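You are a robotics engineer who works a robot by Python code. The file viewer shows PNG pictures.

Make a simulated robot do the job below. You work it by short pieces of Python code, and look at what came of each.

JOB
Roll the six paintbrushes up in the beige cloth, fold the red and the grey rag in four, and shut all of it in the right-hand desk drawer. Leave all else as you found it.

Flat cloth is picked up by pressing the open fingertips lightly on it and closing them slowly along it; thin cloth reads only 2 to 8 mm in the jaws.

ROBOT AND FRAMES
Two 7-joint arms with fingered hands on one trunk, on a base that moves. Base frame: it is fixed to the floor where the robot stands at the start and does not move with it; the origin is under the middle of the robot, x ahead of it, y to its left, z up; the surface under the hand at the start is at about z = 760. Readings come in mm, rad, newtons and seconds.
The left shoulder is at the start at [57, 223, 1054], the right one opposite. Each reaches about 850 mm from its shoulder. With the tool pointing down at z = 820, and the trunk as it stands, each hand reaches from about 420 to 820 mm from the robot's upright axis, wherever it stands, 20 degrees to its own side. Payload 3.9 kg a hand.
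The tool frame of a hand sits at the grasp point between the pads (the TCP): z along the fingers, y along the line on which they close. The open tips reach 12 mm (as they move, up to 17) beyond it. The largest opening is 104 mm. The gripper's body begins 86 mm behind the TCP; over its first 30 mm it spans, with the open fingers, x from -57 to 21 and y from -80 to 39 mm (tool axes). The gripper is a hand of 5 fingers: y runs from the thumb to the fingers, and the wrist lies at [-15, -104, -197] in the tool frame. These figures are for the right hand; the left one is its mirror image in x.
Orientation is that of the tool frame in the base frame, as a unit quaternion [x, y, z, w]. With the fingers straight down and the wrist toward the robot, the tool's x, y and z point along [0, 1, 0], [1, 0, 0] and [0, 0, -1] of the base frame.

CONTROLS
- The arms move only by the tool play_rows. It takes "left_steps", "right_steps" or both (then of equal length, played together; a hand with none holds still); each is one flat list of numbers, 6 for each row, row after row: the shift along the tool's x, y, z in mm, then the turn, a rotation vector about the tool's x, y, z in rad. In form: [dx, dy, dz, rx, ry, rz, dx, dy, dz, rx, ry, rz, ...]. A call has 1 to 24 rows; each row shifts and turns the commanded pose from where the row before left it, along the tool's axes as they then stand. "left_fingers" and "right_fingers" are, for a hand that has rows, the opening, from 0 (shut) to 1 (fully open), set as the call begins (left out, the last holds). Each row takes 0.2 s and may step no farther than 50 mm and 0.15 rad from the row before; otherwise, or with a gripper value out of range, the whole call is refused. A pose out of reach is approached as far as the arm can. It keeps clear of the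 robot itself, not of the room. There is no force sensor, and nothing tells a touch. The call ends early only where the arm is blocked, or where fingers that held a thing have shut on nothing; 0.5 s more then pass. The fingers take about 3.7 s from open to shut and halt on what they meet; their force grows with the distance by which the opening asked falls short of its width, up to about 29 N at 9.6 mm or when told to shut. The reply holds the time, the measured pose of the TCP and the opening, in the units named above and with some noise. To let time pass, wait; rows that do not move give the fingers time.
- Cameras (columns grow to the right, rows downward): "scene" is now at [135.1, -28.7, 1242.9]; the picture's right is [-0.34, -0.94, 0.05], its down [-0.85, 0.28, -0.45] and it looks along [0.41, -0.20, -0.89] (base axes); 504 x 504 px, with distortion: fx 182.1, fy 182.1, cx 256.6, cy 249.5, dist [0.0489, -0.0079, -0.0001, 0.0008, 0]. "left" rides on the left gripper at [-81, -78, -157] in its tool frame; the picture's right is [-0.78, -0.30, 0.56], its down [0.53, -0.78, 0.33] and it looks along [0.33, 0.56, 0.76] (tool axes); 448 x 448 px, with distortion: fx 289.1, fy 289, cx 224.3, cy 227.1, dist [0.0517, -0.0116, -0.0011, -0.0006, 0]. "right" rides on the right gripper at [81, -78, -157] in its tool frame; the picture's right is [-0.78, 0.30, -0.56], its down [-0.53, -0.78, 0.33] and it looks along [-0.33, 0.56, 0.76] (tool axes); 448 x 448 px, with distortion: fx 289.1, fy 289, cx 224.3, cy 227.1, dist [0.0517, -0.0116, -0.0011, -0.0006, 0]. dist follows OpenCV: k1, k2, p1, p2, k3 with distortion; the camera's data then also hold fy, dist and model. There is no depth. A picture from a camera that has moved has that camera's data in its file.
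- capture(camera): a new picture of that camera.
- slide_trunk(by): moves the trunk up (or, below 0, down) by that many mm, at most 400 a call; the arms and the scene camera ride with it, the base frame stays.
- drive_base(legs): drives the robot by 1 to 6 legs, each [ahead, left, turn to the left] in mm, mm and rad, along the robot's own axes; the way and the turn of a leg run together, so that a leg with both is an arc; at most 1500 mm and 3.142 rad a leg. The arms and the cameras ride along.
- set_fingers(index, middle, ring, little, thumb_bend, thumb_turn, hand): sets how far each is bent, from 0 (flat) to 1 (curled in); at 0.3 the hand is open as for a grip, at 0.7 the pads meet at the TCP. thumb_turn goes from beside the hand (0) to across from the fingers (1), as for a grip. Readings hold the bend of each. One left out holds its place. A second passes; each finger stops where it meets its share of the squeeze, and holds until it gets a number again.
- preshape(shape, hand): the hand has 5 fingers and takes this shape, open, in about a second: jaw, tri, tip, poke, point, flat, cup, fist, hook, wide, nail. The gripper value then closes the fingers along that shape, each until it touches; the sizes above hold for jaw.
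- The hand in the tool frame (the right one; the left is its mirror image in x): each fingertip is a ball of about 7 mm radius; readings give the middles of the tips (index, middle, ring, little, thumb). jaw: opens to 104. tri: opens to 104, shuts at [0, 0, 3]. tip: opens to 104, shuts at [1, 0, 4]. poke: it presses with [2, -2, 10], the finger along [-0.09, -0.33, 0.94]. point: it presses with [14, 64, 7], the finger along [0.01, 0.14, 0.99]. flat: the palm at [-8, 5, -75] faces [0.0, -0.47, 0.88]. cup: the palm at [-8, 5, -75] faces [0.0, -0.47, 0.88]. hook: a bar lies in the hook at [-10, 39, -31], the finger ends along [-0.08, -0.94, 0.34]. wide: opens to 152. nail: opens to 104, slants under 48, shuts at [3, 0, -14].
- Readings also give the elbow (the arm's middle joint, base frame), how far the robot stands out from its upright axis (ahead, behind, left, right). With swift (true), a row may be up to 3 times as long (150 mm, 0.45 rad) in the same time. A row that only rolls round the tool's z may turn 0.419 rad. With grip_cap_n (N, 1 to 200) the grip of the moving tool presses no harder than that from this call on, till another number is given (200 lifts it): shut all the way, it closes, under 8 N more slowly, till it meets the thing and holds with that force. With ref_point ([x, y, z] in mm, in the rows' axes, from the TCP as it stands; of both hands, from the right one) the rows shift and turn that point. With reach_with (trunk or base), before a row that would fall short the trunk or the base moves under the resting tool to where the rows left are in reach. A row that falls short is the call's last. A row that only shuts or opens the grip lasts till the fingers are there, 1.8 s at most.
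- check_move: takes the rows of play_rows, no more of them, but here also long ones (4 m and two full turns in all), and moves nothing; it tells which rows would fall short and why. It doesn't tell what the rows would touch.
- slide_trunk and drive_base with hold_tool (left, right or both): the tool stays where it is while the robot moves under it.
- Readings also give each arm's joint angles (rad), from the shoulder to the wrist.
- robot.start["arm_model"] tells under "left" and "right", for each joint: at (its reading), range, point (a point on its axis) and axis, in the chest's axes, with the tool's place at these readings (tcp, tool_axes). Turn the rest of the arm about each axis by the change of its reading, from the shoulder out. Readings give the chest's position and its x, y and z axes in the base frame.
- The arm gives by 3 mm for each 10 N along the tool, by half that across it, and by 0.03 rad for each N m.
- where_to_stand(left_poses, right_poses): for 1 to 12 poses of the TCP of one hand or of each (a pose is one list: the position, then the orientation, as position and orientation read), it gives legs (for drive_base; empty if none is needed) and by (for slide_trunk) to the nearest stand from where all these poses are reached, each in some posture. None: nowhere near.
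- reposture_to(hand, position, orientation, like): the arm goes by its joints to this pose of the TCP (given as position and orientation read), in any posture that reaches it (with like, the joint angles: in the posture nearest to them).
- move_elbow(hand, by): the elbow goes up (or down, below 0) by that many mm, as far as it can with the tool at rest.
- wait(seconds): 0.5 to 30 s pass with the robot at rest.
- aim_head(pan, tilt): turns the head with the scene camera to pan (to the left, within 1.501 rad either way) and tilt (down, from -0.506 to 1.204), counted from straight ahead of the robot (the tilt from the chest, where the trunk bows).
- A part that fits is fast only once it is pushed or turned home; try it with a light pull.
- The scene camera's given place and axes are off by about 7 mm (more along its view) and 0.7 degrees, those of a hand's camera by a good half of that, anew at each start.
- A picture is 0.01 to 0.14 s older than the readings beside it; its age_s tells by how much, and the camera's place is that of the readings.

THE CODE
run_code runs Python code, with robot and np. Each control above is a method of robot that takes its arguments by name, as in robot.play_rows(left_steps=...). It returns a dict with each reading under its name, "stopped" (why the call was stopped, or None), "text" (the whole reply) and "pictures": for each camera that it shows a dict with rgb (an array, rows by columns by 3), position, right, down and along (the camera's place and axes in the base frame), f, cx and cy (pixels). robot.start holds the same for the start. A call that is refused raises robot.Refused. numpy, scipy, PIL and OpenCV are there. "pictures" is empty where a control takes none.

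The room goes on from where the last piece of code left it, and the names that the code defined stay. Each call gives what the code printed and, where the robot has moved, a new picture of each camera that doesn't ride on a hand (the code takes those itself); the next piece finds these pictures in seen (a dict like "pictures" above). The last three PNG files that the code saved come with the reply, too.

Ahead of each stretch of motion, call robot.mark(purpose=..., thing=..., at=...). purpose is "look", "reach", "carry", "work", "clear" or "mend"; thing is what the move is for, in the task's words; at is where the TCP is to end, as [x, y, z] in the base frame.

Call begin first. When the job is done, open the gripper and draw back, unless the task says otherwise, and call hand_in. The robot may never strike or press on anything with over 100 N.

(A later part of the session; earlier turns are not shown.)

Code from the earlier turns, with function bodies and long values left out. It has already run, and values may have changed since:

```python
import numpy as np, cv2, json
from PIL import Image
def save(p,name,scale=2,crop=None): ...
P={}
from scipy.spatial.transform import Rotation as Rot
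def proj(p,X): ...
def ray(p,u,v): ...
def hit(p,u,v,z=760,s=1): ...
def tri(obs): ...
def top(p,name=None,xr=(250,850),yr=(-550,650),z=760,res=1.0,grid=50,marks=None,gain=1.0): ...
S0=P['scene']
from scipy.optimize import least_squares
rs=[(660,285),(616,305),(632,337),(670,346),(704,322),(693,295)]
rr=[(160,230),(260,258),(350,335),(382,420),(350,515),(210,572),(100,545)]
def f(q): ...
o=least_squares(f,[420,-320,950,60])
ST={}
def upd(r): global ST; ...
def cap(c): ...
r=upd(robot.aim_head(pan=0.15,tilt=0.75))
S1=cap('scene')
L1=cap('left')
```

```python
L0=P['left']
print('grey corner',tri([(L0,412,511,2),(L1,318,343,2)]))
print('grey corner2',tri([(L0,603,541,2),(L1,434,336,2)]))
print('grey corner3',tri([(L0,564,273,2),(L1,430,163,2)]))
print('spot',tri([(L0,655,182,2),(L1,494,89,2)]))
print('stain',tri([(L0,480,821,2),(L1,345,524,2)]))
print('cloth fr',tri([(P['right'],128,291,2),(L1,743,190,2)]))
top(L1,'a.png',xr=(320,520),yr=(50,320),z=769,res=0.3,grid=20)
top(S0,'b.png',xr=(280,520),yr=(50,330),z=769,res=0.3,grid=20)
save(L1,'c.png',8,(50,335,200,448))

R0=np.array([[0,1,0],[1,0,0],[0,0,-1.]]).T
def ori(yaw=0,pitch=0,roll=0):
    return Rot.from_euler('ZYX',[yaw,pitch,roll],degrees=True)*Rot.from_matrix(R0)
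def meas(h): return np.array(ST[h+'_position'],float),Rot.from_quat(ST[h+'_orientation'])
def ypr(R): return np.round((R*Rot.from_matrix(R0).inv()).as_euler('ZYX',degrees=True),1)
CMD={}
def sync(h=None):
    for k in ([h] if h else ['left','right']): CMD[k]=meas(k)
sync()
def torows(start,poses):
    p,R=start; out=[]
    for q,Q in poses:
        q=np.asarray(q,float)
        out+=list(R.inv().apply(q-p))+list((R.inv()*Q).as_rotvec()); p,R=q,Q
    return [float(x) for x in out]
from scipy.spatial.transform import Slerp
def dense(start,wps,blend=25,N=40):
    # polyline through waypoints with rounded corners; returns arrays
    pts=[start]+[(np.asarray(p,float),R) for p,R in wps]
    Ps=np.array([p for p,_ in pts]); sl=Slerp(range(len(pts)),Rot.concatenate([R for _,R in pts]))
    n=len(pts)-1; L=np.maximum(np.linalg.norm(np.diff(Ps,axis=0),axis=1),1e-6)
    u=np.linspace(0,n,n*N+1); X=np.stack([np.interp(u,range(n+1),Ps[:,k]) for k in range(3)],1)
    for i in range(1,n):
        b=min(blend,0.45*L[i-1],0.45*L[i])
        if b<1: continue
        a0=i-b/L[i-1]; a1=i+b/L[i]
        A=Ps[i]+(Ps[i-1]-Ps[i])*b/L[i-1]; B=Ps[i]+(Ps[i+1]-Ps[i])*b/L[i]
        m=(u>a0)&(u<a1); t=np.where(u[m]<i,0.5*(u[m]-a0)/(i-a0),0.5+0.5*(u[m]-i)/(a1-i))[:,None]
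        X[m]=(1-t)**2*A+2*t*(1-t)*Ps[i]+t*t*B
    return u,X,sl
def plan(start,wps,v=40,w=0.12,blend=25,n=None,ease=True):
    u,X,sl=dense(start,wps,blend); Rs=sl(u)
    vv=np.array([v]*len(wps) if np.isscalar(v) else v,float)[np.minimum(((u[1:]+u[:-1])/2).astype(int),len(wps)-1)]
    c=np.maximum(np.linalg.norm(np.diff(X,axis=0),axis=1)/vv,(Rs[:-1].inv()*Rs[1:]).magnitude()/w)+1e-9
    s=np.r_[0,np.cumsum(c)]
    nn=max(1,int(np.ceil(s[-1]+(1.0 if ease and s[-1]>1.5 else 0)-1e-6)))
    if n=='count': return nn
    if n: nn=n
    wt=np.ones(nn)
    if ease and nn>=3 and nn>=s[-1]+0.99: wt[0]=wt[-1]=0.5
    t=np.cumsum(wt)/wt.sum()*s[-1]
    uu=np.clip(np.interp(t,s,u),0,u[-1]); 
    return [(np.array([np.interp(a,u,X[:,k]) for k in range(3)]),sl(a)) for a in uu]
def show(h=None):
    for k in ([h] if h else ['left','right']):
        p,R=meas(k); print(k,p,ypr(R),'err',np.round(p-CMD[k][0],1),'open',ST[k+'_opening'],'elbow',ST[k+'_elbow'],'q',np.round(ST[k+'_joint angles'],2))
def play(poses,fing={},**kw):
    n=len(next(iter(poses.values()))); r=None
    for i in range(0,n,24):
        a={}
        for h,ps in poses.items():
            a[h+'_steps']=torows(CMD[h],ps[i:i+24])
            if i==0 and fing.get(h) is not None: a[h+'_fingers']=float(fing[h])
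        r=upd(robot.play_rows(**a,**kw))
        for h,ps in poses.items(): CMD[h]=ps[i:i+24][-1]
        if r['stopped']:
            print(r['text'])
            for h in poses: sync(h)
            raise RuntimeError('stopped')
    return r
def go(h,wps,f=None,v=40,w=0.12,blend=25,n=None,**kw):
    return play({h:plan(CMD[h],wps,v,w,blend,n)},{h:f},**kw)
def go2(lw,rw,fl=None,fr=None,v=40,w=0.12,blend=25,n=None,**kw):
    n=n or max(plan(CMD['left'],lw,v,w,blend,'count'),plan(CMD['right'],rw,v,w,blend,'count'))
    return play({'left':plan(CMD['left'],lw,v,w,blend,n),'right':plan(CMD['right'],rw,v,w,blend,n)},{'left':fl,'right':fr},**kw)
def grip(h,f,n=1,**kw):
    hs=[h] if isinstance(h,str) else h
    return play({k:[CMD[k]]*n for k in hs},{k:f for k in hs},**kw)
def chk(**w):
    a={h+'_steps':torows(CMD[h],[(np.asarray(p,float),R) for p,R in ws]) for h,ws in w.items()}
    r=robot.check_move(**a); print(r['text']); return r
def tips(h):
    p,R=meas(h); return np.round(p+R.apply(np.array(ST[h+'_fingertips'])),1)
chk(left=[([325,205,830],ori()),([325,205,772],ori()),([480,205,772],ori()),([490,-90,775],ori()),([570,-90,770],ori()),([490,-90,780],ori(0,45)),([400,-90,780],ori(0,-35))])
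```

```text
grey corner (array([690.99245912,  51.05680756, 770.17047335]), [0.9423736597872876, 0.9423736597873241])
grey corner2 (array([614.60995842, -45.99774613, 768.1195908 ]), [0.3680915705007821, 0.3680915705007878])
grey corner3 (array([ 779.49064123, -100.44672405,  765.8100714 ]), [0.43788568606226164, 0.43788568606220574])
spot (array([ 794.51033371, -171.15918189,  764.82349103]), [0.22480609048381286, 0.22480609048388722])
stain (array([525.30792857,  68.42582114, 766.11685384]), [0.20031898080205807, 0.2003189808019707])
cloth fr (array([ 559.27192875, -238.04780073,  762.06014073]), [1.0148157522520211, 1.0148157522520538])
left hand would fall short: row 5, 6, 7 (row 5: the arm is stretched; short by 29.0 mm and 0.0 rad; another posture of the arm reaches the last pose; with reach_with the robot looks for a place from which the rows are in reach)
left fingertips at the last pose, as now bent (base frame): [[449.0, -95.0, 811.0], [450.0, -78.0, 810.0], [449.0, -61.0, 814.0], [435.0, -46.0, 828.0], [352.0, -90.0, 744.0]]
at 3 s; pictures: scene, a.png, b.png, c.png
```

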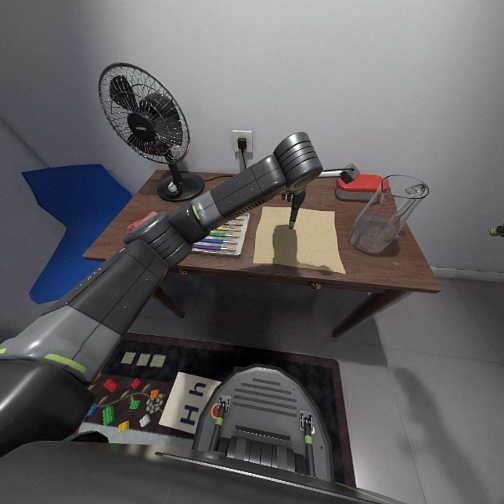

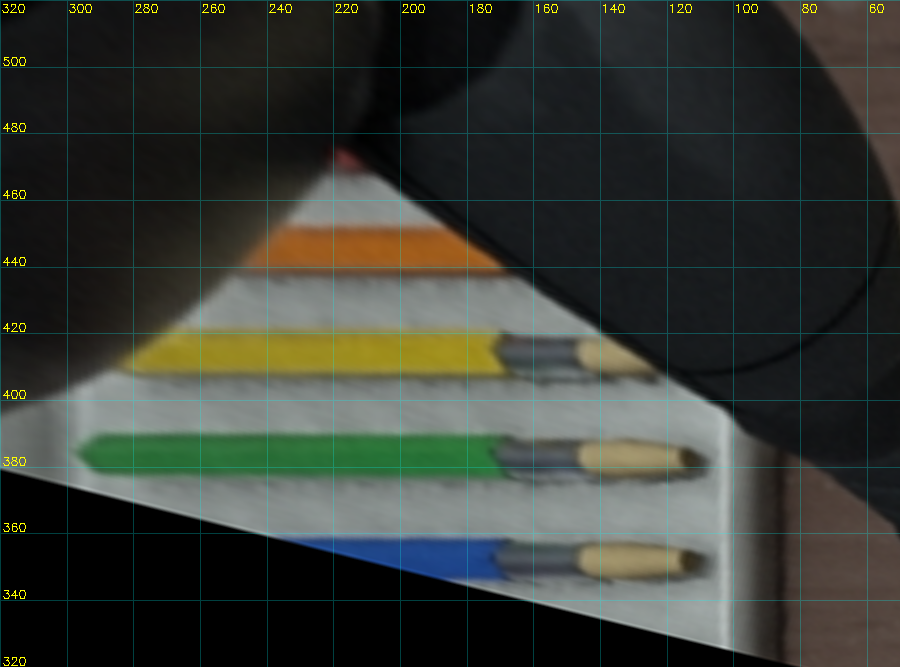

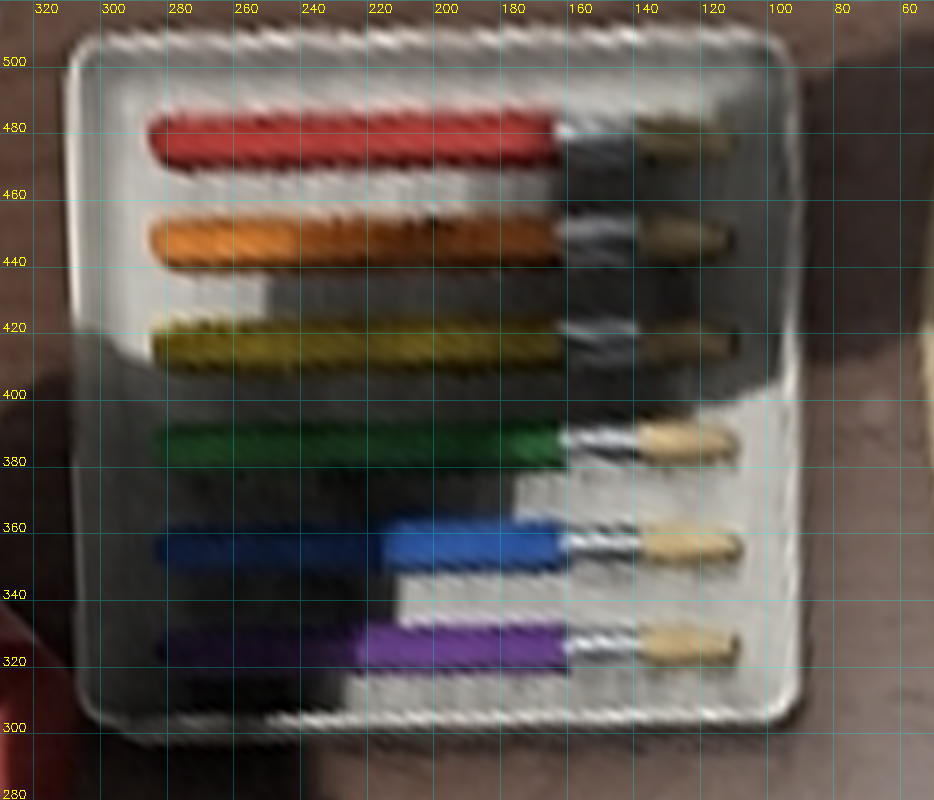

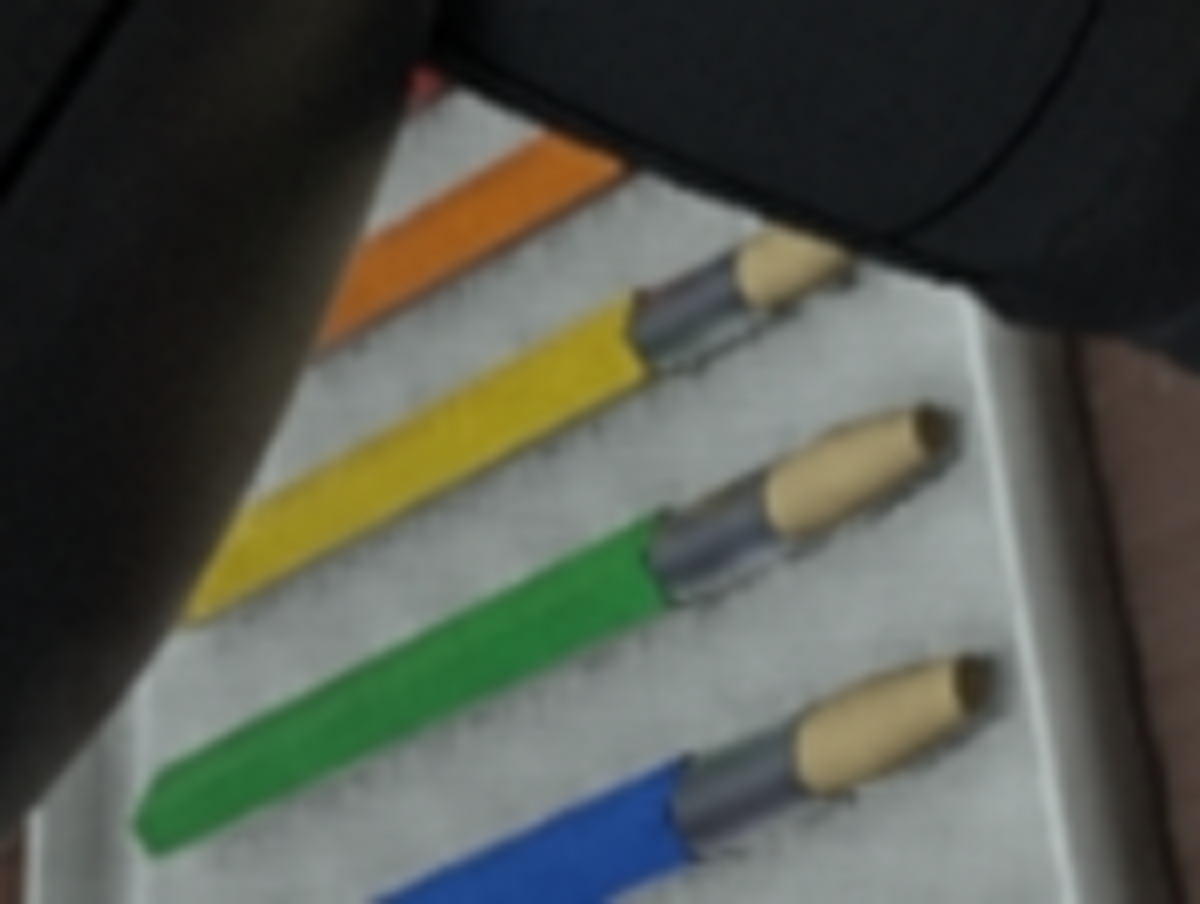

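```python
robot.mark(purpose='reach',thing='green paintbrush',at=[384,207,770])
r=upd(robot.preshape(shape='nail',hand='left'))
print(ST['left_fingertips'],ST['left_opening'],ST['left_bend'])
r=go('left',[([386,207,860],ori()),([384,207,815],ori())],f=20/104,v=30,blend=40)
print(r['text']); show('left'); print(r['pictures'].keys())
L2=cap('left'); save(L2,'a.png',2); top(L2,'b.png',xr=(280,520),yr=(50,320),z=772,res=0.3,grid=20)
S2=cap('scene'); save(S2,'c.png',4,(80,130,330,300))
```

```text
[[-0.2, 58.2, 2.4], [9.4, -2.8, -42.6], [25.0, -6.5, -52.0], [35.2, -9.0, -55.5], [0.1, -59.2, 2.3]] 97.8 [0.31, 0.9, 0.93, 0.92, 0.33, 0.97]
t: 7.3
left_position: [384.5, 206.9, 814.3]
left_orientation: [0.708, 0.706, 0.0, -0.001]
left_opening: 18.6
left_shape: nail
left_bend: [0.72, 0.93, 0.95, 0.96, 0.5, 1.0]
left_fingertips: [[-3.4, 16.4, -12.8], [9.2, -3.4, -47.2], [25.3, -6.9, -55.5], [35.6, -8.7, -61.8], [-1.3, -17.0, -15.6]]
left_joint angles: [1.127, 0.846, -0.901, 1.824, 0.777, -1.377, 0.778]
left_elbow: [61.0, 419.0, 934.0]
right_position: [221.7, -449.0, 967.0]
right_orientation: [0.707, 0.707, 0.0, -0.001]
right_opening: 103.7
right_shape: jaw
right_bend: [0.3, 0.3, 0.3, 0.3, 0.3, 0.97]
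right_fingertips: [[6.4, 57.9, 2.7], [-11.1, 58.7, 4.2], [-28.5, 58.9, -0.2], [-42.6, 56.3, -19.2], [-0.6, -59.5, 1.3]]
right_joint angles: [0.593, 1.974, -0.305, 2.138, 1.658, -0.92, 0.518]
right_elbow: [-169.0, -566.0, 1173.0]
left joints allow a turn about the tool's z of: [3.142, -2.618]
trunk travel left (down, up): [-178.0, 214.0]
robot x, y, heading: [-193.9, -39.6, 0.001]
stands out: [640.0, 420.0, 540.0, 600.0]
chest position: [-172.6, -39.6, 1065.0]
chest axes: [[0.9865, -0.0007, -0.1637], [0.0008, 1.0, 0.0006], [0.1637, -0.0008, 0.9865]]
head pan, tilt: [0.15, 0.75]
left [384.5 206.9 814.3] [-0.2  0.1  0.1] err [ 0.5 -0.1 -0.7] open 18.6 elbow [61.0, 419.0, 934.0] q [ 1.13  0.85 -0.9   1.82  0.78 -1.38  0.78]
dict_keys([])
at 7 s; pictures: scene, a.png, b.png, c.png
```

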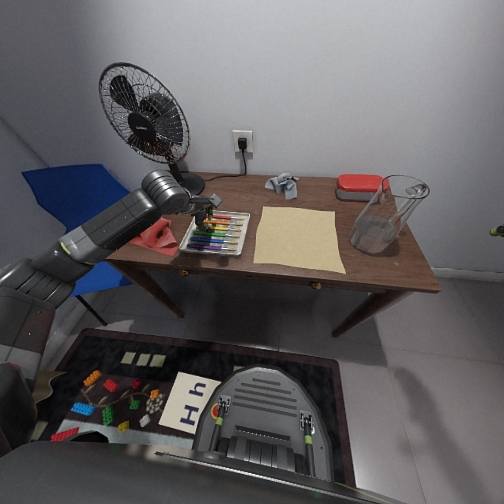

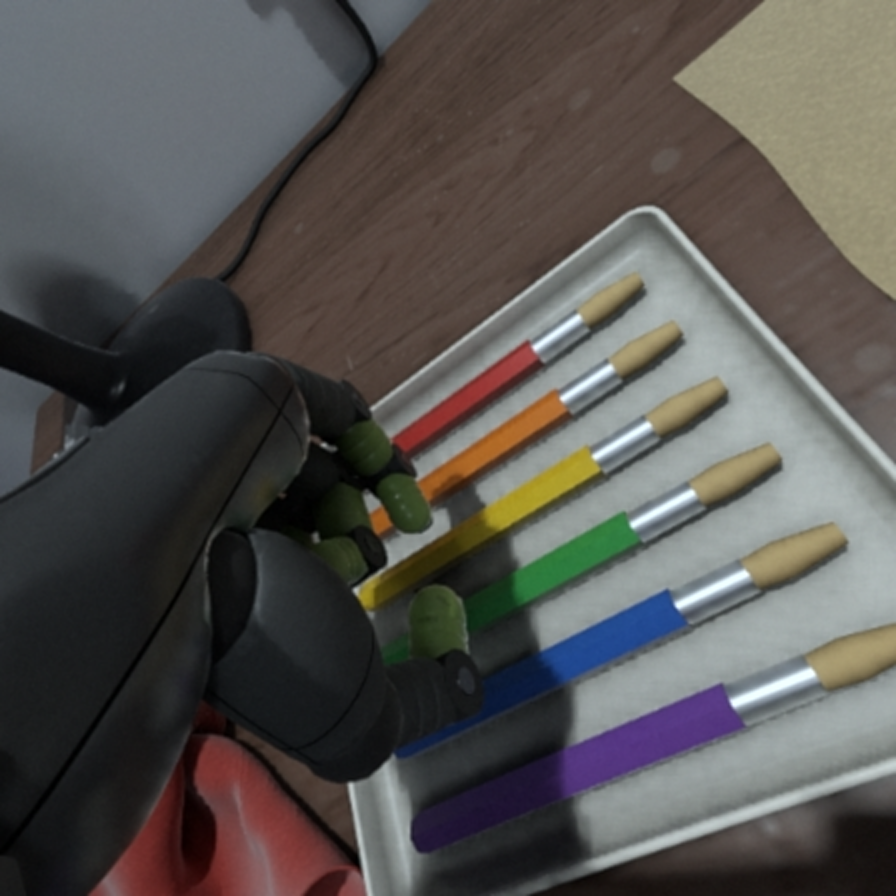

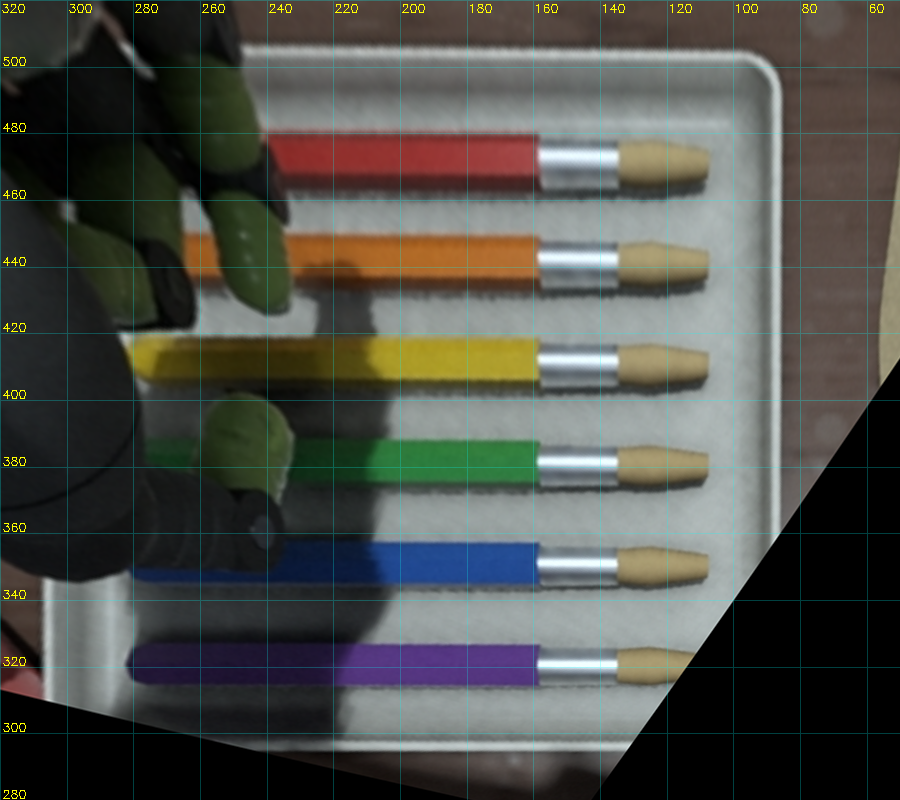

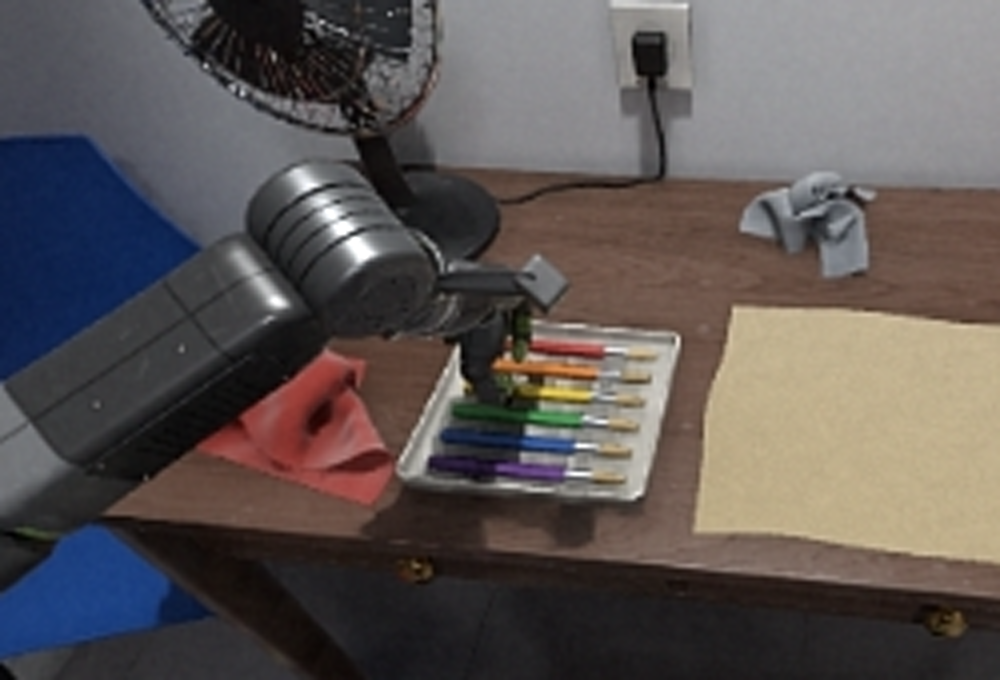

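```python
def overlay(p,pts,name,scale=4,crop=None,rad=7):
    x0,y0=(crop[0],crop[1]) if crop else (0,0)
    im=p['rgb'][crop[1]:crop[3],crop[0]:crop[2]] if crop else p['rgb']
    im=cv2.resize(np.ascontiguousarray(im),None,fx=scale,fy=scale,interpolation=cv2.INTER_CUBIC)
    for X in pts:
        X=np.asarray(X,float); uv=proj(p,X)
        if np.isnan(uv).any(): continue
        d=(X-p['position'])@p['along']
        c=(int((uv[0]+.5-x0)*scale),int((uv[1]+.5-y0)*scale))
        cv2.circle(im,c,max(1,int(rad*p['f']/d*scale)),(255,0,255),1); cv2.circle(im,c,2,(255,0,255),-1)
    Image.fromarray(im).save(name)
overlay(L2,tips('left'),'a.png',5,(140,180,280,400))
p0=np.array(robot.start['left_position']);Rr=Rot.from_quat(robot.start['left_orientation'])
overlay(L0,p0+Rr.apply(np.array(robot.start['left_fingertips'])),'b.png',4,(130,170,300,430))
def tool_hit(p,h,u,v,s,xt):
    pp,R=meas(h); o=R.inv().apply(p['position']-pp); d=R.inv().apply(ray(p,(u+.5)/s-.5,(v+.5)/s-.5))
    return np.round(o+d*(xt-o[0])/d[0],1)
print('thumb joint',tool_hit(L2,'left',465,682,2,-11),'index joint',tool_hit(L2,'left',398,460,2,-11))
print('thumb tip',tool_hit(L2,'left',438,612,2,-1.3),'index tip',tool_hit(L2,'left',411,513,2,-3.4))
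print('stain',tri([(L0,480,821,2),(L1,345,524,2),(L2,665,161,2)]))
print('cloth fl',tri([(L2,672,78,2),(S1,525,413,2)]))
print('tip green',tri([(L2,776,456,2),(L1,2*(50+930/8),2*(335+432/8),2)]))
print('end green',tri([(L2,634,529,2),(L1,2*(50+660/8),2*(335+562/8),2)]))
```

```text
thumb joint [-11.  -45.6 -36.6] index joint [-11.   19.5 -35.9]
thumb tip [ -1.3 -22.  -22.7] index tip [ -3.4   8.9 -24.6]
stain (array([525.75661769,  70.2339601 , 762.92570127]), [0.4844806597139012, 1.512221975798501, 1.3711927657923426])
cloth fl (array([554.47185038,  48.80293528, 773.3373118 ]), [2.3975706371946397, 2.3975706371946544])
tip green (array([379.57238858, 108.79031535, 773.18973492]), [1.1935505848359542, 1.1935505848358403])
end green (array([379.15519451, 157.55913886, 778.38134564]), [1.3803121846317012, 1.3803121846316115])
at 7 s; pictures: a.png, b.png
```

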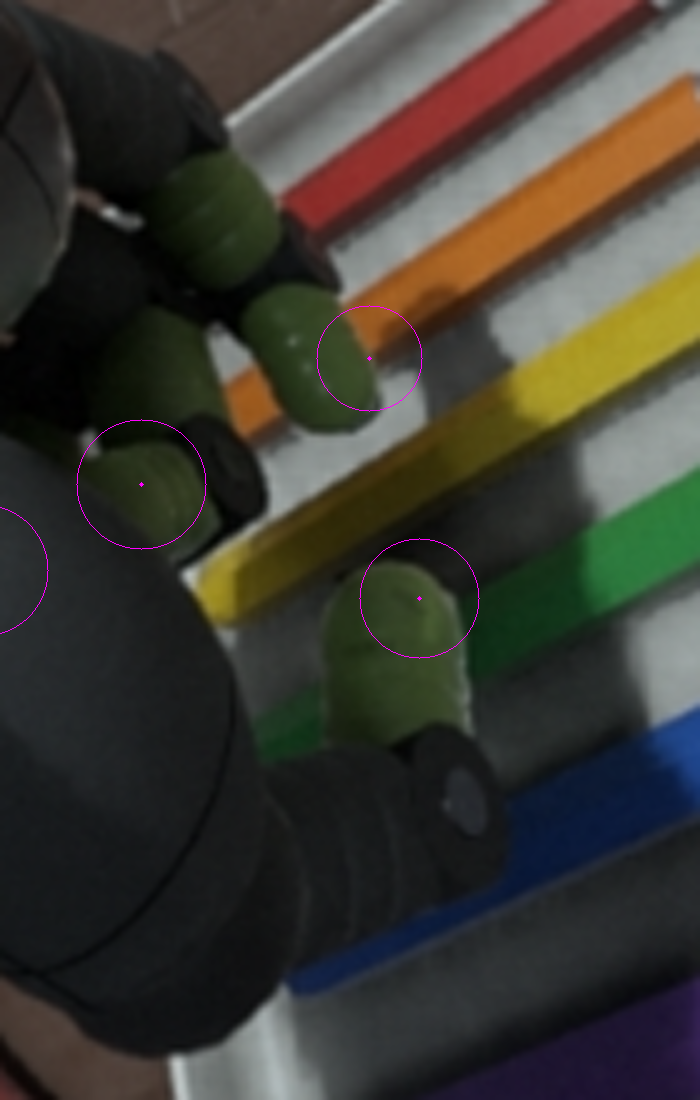

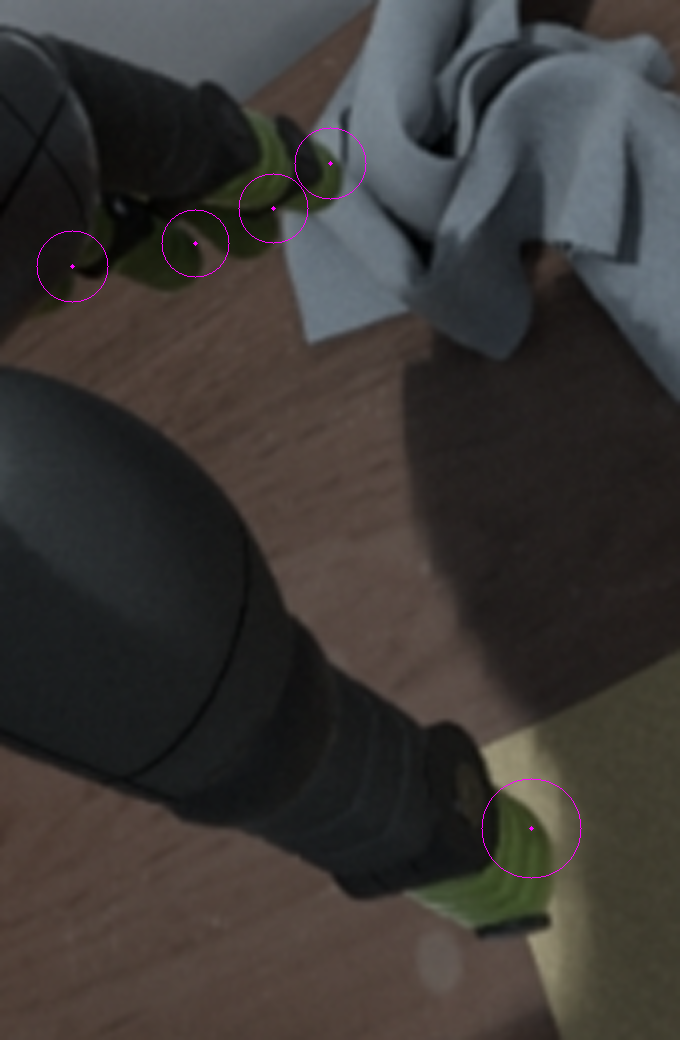

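```python
r=upd(robot.preshape(shape='tri',hand='left'))
r=go('left',[([383,205,800],ori())],f=20/104,n=14)
show('left'); print(ST['left_fingertips'])
L3=cap('left'); overlay(L3,tips('left'),'a.png',4,(100,150,340,400)); save(L3,'b.png',2)
S3=cap('scene'); save(S3,'c.png',8,(150,170,270,270))
```

```text
left [382.8 204.6 798.7] [0.  0.1 0.1] err [-0.2 -0.4 -1.3] open 19.5 elbow [58.0, 418.0, 927.0] q [ 1.1   0.84 -0.91  1.82  0.75 -1.35  0.79]
[[-7.8, 16.6, 4.0], [8.8, 17.1, 4.3], [25.2, -7.1, -54.6], [35.6, -8.7, -61.8], [0.6, -18.0, 2.9]]
at 14 s; pictures: scene, a.png, b.png, c.png
```

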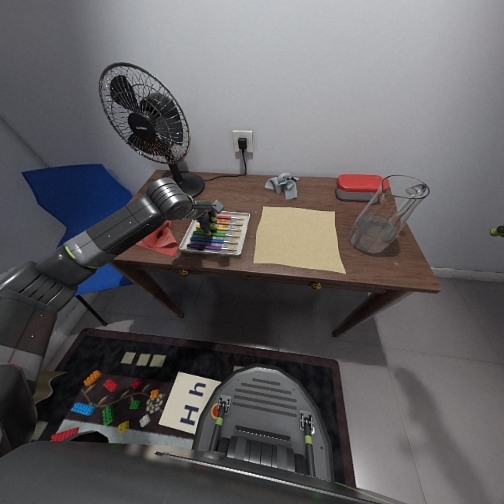

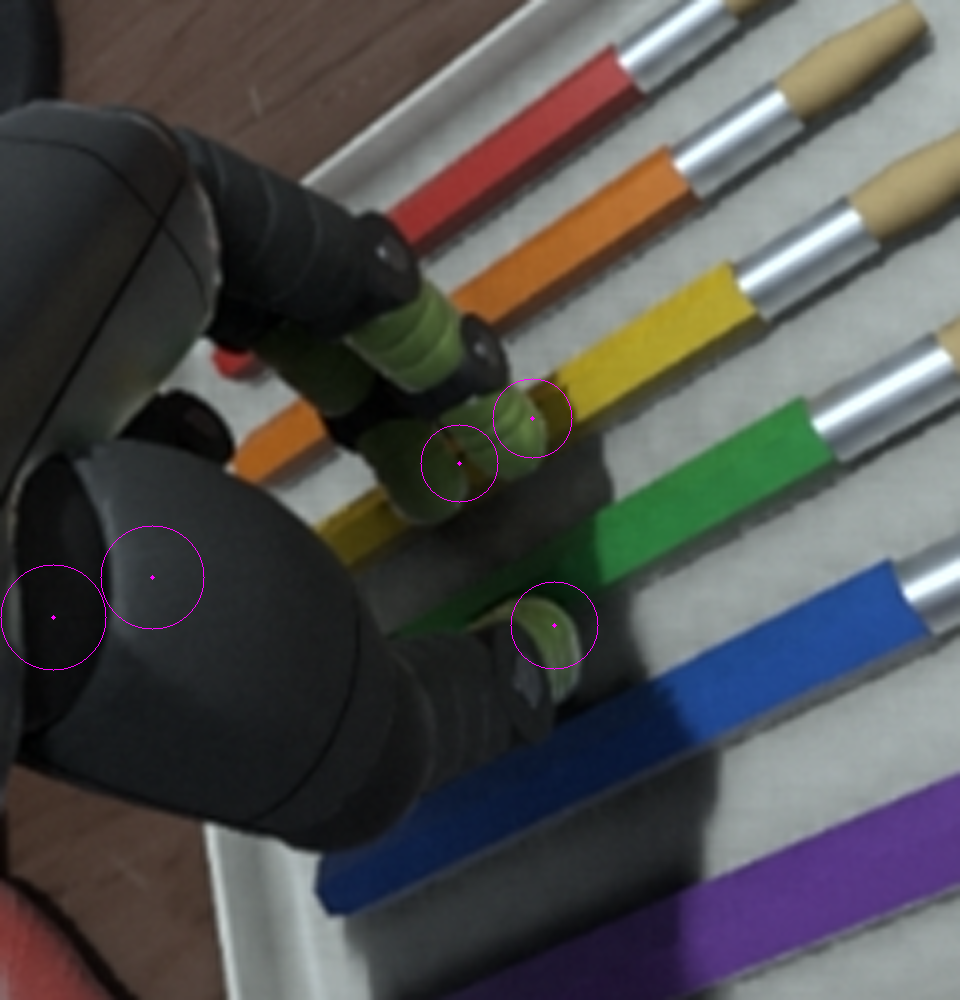

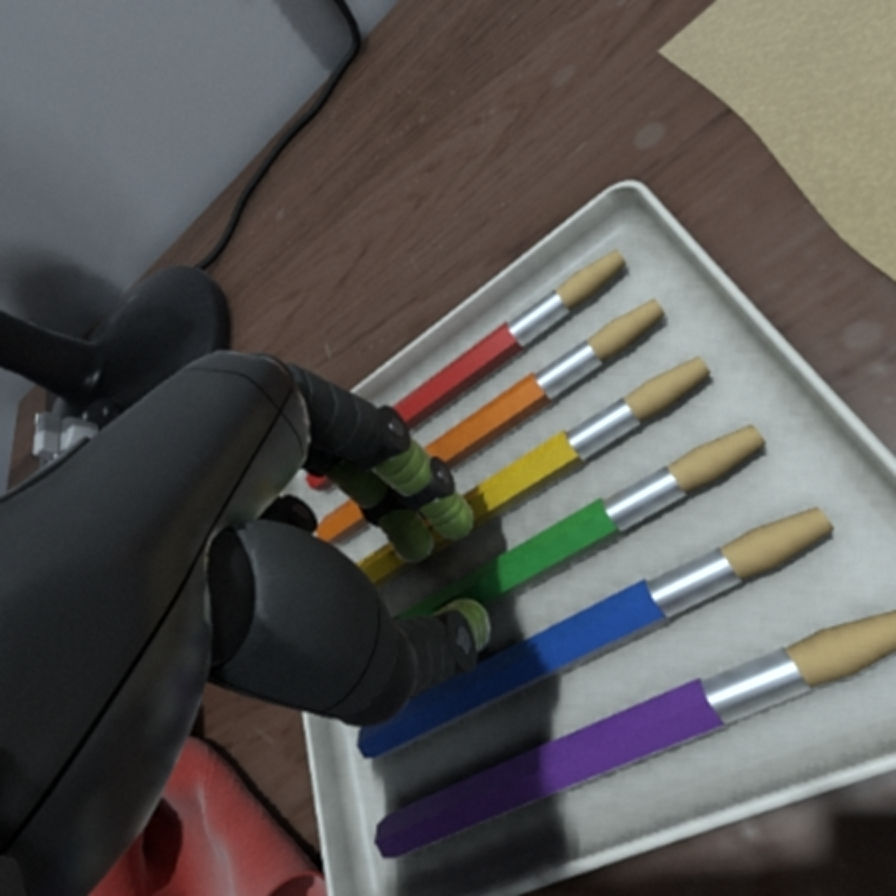

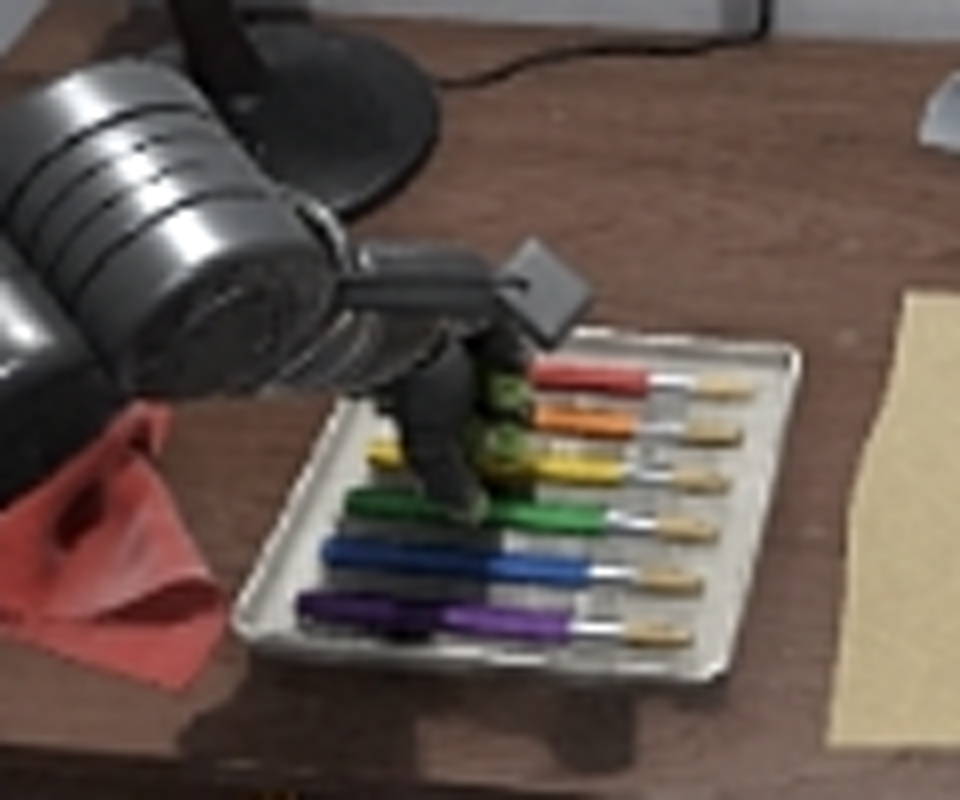

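```python
COR={'left':(4.7,-3.4,0.0),'right':(0,0,0),'scene':(0,0,0)}
def fix(p,c):
    p=dict(p); a=COR[c]; p['position']=p['position']+a[0]*p['right']+a[1]*p['down']+a[2]*p['along']; return p
def cap(c): return fix(robot.capture(camera=c)['pictures'][c],c)
L0,L1,L2,L3=[fix(p,'left') for p in (L0,L1,L2,L3)]
for nm,(u,v) in dict(red=(622,259),orange=(660,309),yellow=(706,366),green=(760,435),blue=(828,519)).items(): print(nm,hit(L3,u,v,772,2))
print(hit(L3,385,834,772,2),hit(L3,717,704,772,2),hit(L3,365,743,772,2),hit(L3,315,480,772,2))
go('left',[([383,203,780],ori())],v=8)
show('left'); print(ST['left_fingertips'],ST['left_bend'])
L4=cap('left'); overlay(L4,tips('left'),'a.png',4,(100,150,340,400))
```

```text
red [469.10551758 102.54364048 772.        ]
orange [439.33866437 102.67360775 772.        ]
yellow [409.78238601 102.27679699 772.        ]
green [380.1189261  102.35926087 772.        ]
blue [350.26701499 102.15989781 772.        ]
[323.00191153 271.45512431 772.        ] [320.27125969 151.68270275 772.        ] [352.13110063 272.46289977 772.        ] [472.30516462 270.96084116 772.        ]
left [382.4 202.4 778.6] [ 0.   0.  -0.3] err [-0.6 -0.6 -1.4] open 19.4 elbow [54.0, 417.0, 918.0] q [ 1.06  0.84 -0.92  1.81  0.72 -1.31  0.8 ]
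[[-7.8, 16.6, 4.0], [8.8, 17.1, 4.3], [25.2, -7.1, -54.6], [35.6, -8.7, -61.8], [0.6, -18.0, 2.9]] [0.62, 0.62, 0.95, 0.96, 0.63, 1.0]
at 15 s; pictures: scene, a.png
```

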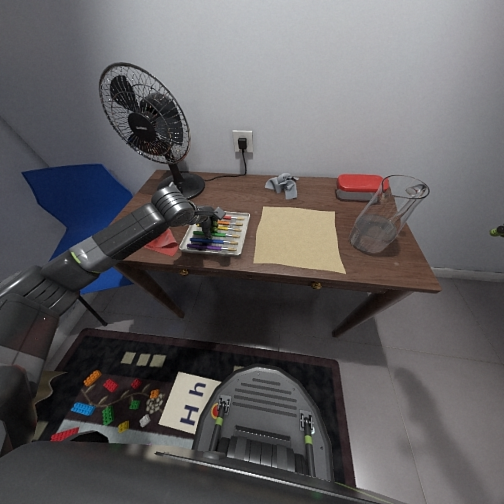

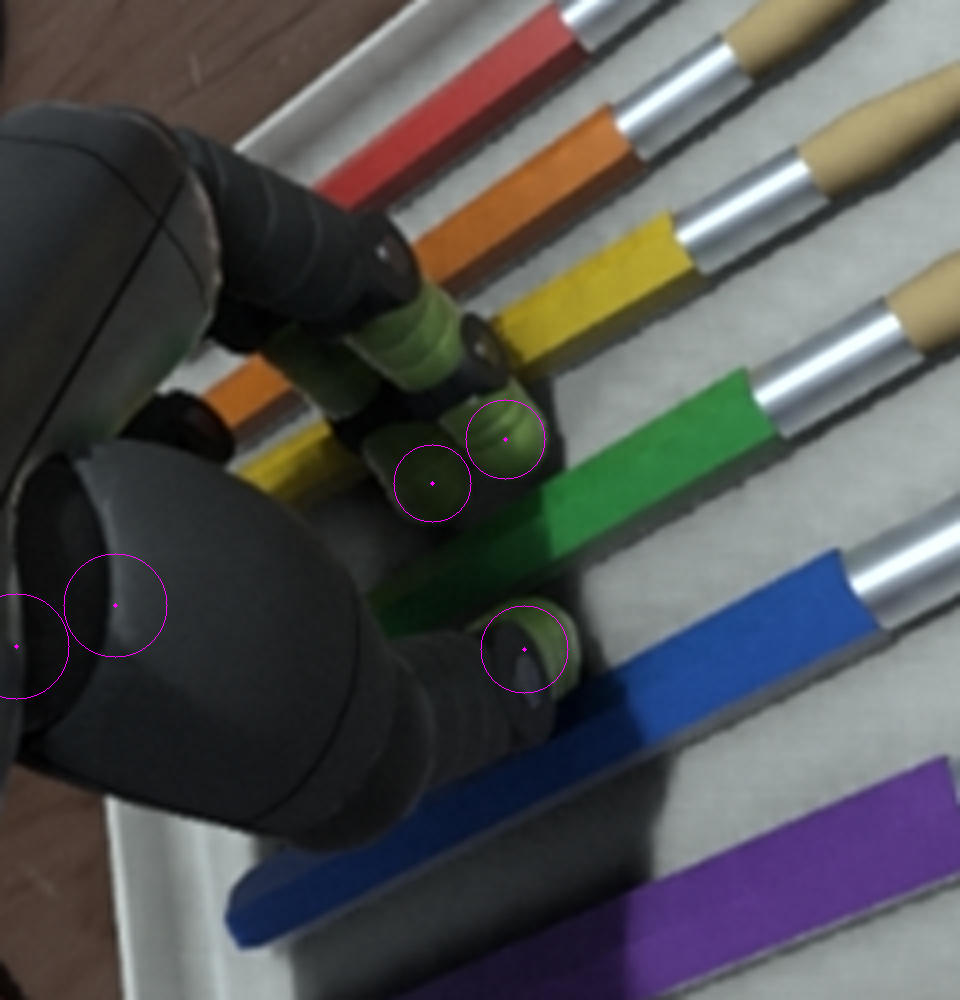

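```python
def c4(u,v,s=4,x0=100,y0=150): return (x0+(u+.5)/s-.5, y0+(v+.5)/s-.5,1)
print('green top vertex',tri([(L4,*c4(744,369)),(L3,*c4(804,398)),(L2,626,513,2),(L1,*c4(668,508,8,50,335))]))
print('blue top vertex',tri([(L4,*c4(836,550)),(L3,*c4(890,561)),(L2,668,590,2),(L1,*c4(690,757,8,50,335))]))
print('yellow top vertex',tri([(L4,*c4(667,213)),(L3,*c4(729,264)),(L2,587,447,2),(L1,*c4(642,289,8,50,335))]))
go('left',[([383,203,776.5],ori())],v=4)
show('left'); print(ST['left_fingertips'],ST['left_bend'])
```

```text
green top vertex (array([387.12600034, 152.0873011 , 774.58791387]), [0.29656224104285717, 0.3931743041498488, 0.8804482168892355, 1.5680007032001515])
blue top vertex (array([356.87787191, 152.30482393, 774.91474734]), [1.2161022044423022, 0.13711571942665876, 0.04584799045699917, 1.3771676155063175])
yellow top vertex (array([417.25783861, 152.04661858, 775.68648736]), [1.4064661432030547, 1.2525454622318493, 1.2226232916859443, 1.2537038402038503])
left [383.3 202.3 777.9] [-0.1 -0.3 -0.3] err [ 0.3 -0.7  1.4] open 19.4 elbow [53.0, 417.0, 918.0] q [ 1.05  0.84 -0.92  1.81  0.71 -1.3   0.8 ]
[[-7.8, 16.6, 4.0], [8.8, 16.0, 4.5], [25.2, -7.1, -54.6], [35.6, -8.7, -61.8], [0.6, -18.0, 2.9]] [0.62, 0.63, 0.95, 0.96, 0.62, 1.0]
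at 16 s; pictures: scene
```

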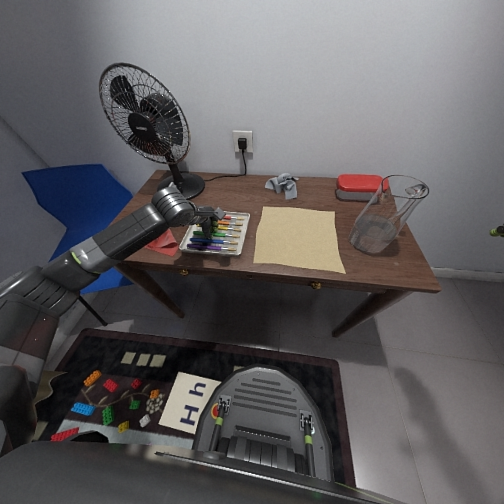

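```python
go('left',[([383,203,779.3],ori())],f=0,grip_cap_n=8,n=1)
grip('left',0,n=1)
show('left'); print(ST['left_fingertips'])
robot.mark(purpose='carry',thing='green paintbrush',at=[414,-82,779])
go('left',[([383,203,812],ori())],v=12)
show('left'); print(ST['left_fingertips'])
L5=cap('left'); save(L5,'a.png',2)
```

```text
left [382.3 202.3 778.3] [ 0.   0.  -0.3] err [-0.7 -0.7 -1. ] open 6.1 elbow [54.0, 417.0, 918.0] q [ 1.06  0.84 -0.92  1.81  0.72 -1.31  0.8 ]
[[-8.7, 9.3, 4.2], [9.5, 10.3, 3.6], [25.3, -6.4, -59.3], [36.7, -7.5, -66.0], [0.4, -11.9, 3.2]]
STOPPED: stopped in row 4 (left hand): the held thing left the tool; the commanded pose is now the measured one
t: 19.0
left_position: [382.6, 202.6, 810.7]
left_orientation: [0.707, 0.707, -0.002, 0.002]
left_opening: 0.0
left_shape: tri
left_bend: [0.7, 0.71, 0.96, 0.97, 0.7, 1.0]
left_fingertips: [[-8.8, 3.2, 3.3], [8.8, 4.9, 3.9], [24.9, -7.1, -56.0], [37.1, -8.2, -62.5], [-0.2, -5.4, 3.6]]
left_joint angles: [1.124, 0.846, -0.911, 1.831, 0.771, -1.367, 0.798]
left_elbow: [60.0, 419.0, 933.0]
right_position: [221.6, -449.0, 967.1]
right_orientation: [0.707, 0.707, 0.0, -0.001]
right_opening: 103.7
right_shape: jaw
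right_bend: [0.3, 0.3, 0.3, 0.3, 0.3, 0.97]
right_fingertips: [[6.4, 57.9, 2.7], [-11.1, 58.7, 4.2], [-28.5, 58.9, -0.2], [-42.6, 56.3, -19.2], [-0.6, -59.5, 1.3]]
right_joint angles: [0.592, 1.974, -0.305, 2.138, 1.658, -0.92, 0.518]
right_elbow: [-169.0, -566.0, 1173.0]
left joints allow a turn about the tool's z of: [3.142, -2.443]
trunk travel left (down, up): [-178.0, 214.0]
robot x, y, heading: [-193.9, -39.6, 0.001]
stands out: [620.0, 420.0, 540.0, 600.0]
chest position: [-172.8, -39.6, 1065.3]
chest axes: [[0.9866, -0.0007, -0.1633], [0.0008, 1.0, 0.0007], [0.1633, -0.0008, 0.9866]]
head pan, tilt: [0.15, 0.75]
stopped in row 4 (left hand): the held thing left the tool; the commanded pose is now the measured one
Traceback (most recent call last):
  File "code12", line 6, in <module>
    go('left',[([383,203,812],ori())],v=12)
    ~~^^^^^^^^^^^^^^^^^^^^^^^^^^^^^^^^^^^^^
  File "code6", line 74, in go
    return play({h:plan(CMD[h],wps,v,w,blend,n)},{h:f},**kw)
  File "code6", line 71, in play
    raise RuntimeError('stopped')
RuntimeError: stopped
at 19 s; pictures: scene
```

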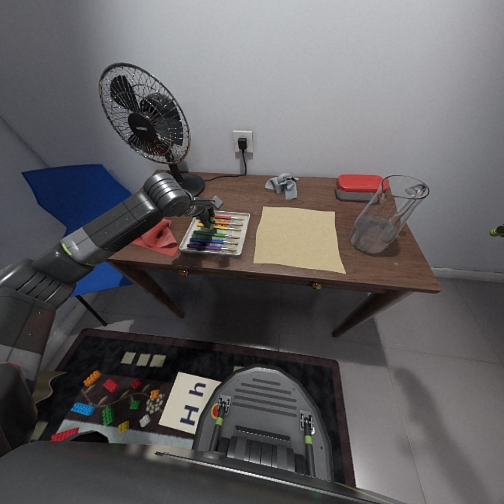

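```python
L5=cap('left'); save(L5,'a.png',2); overlay(L5,tips('left'),'b.png',4,(100,150,340,400))
top(L5,'c.png',xr=(280,520),yr=(50,320),z=770,res=0.3,grid=20)
```

```text
at 19 s; pictures: a.png, b.png, c.png
```

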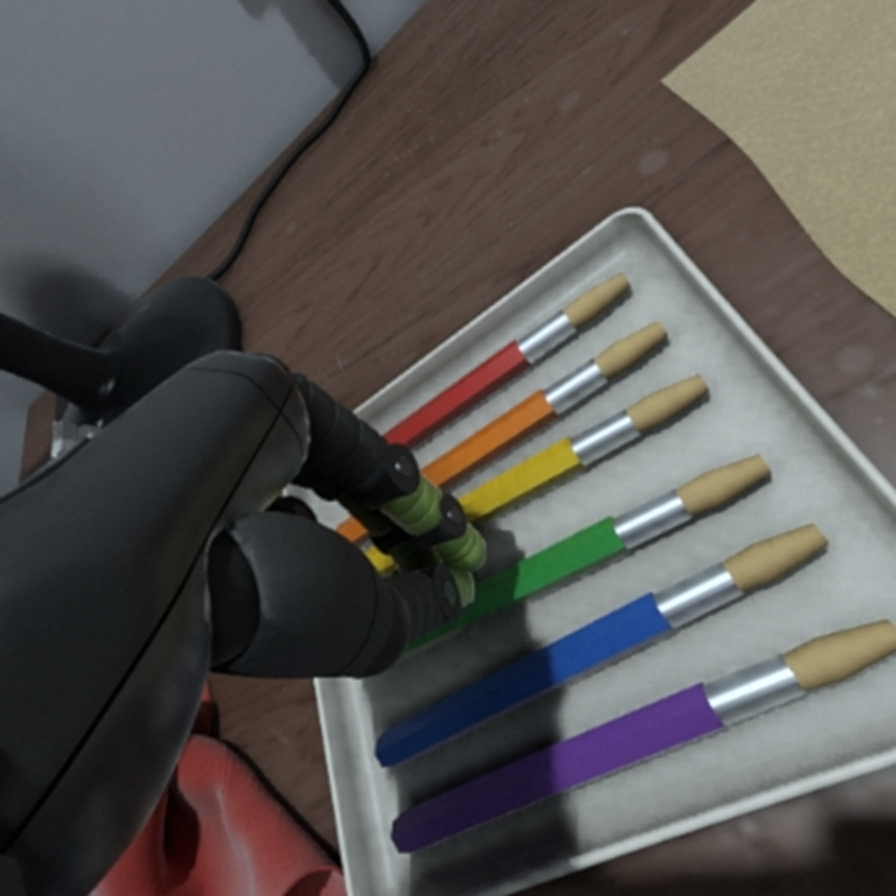

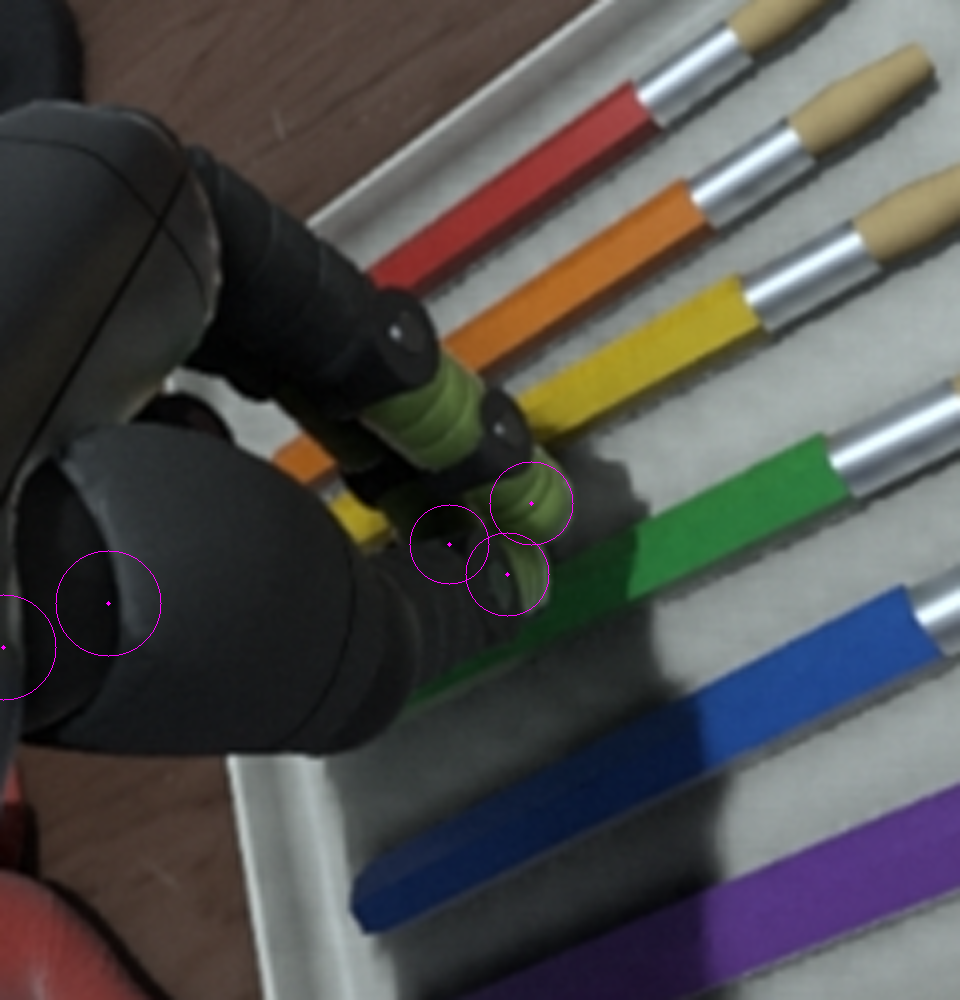

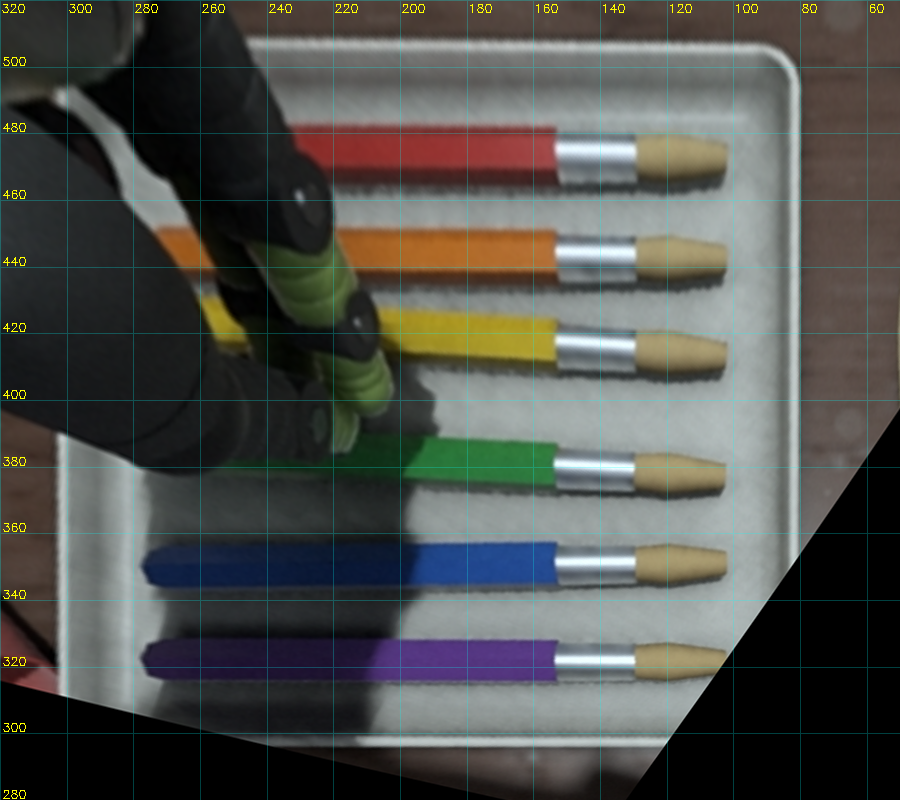

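```python
robot.mark(purpose='mend',thing='green paintbrush',at=[383,200,775])
go('left',[([383.5,200,790],ori()),([383.5,200,777],ori())],f=18/104,v=[8,5])
show('left'); print(ST['left_fingertips'])
go('left',[([383.5,200,774],ori())],v=4)
show('left'); print(ST['left_fingertips'])
L6=cap('left'); overlay(L6,tips('left'),'b.png',4,(100,150,340,400))
```

```text
left [383.8 199.8 778.2] [ 0.  -0.1 -0.2] err [ 0.3 -0.2  1.2] open 17.0 elbow [56.0, 416.0, 919.0] q [ 1.06  0.83 -0.93  1.8   0.71 -1.3   0.81]
[[-8.8, 15.7, 3.7], [7.8, 16.1, 4.3], [24.9, -7.1, -56.0], [37.3, -7.3, -62.1], [-0.3, -17.6, 2.8]]
left [383.3 198.8 777.6] [-0.2 -0.4 -0.2] err [-0.2 -1.2  3.6] open 17.8 elbow [55.0, 416.0, 919.0] q [ 1.06  0.83 -0.93  1.81  0.71 -1.3   0.81]
[[-8.8, 15.7, 3.7], [9.7, 16.3, 3.7], [24.9, -7.1, -56.0], [37.3, -7.3, -62.1], [-0.3, -17.6, 2.8]]
at 21 s; pictures: scene, b.png
```

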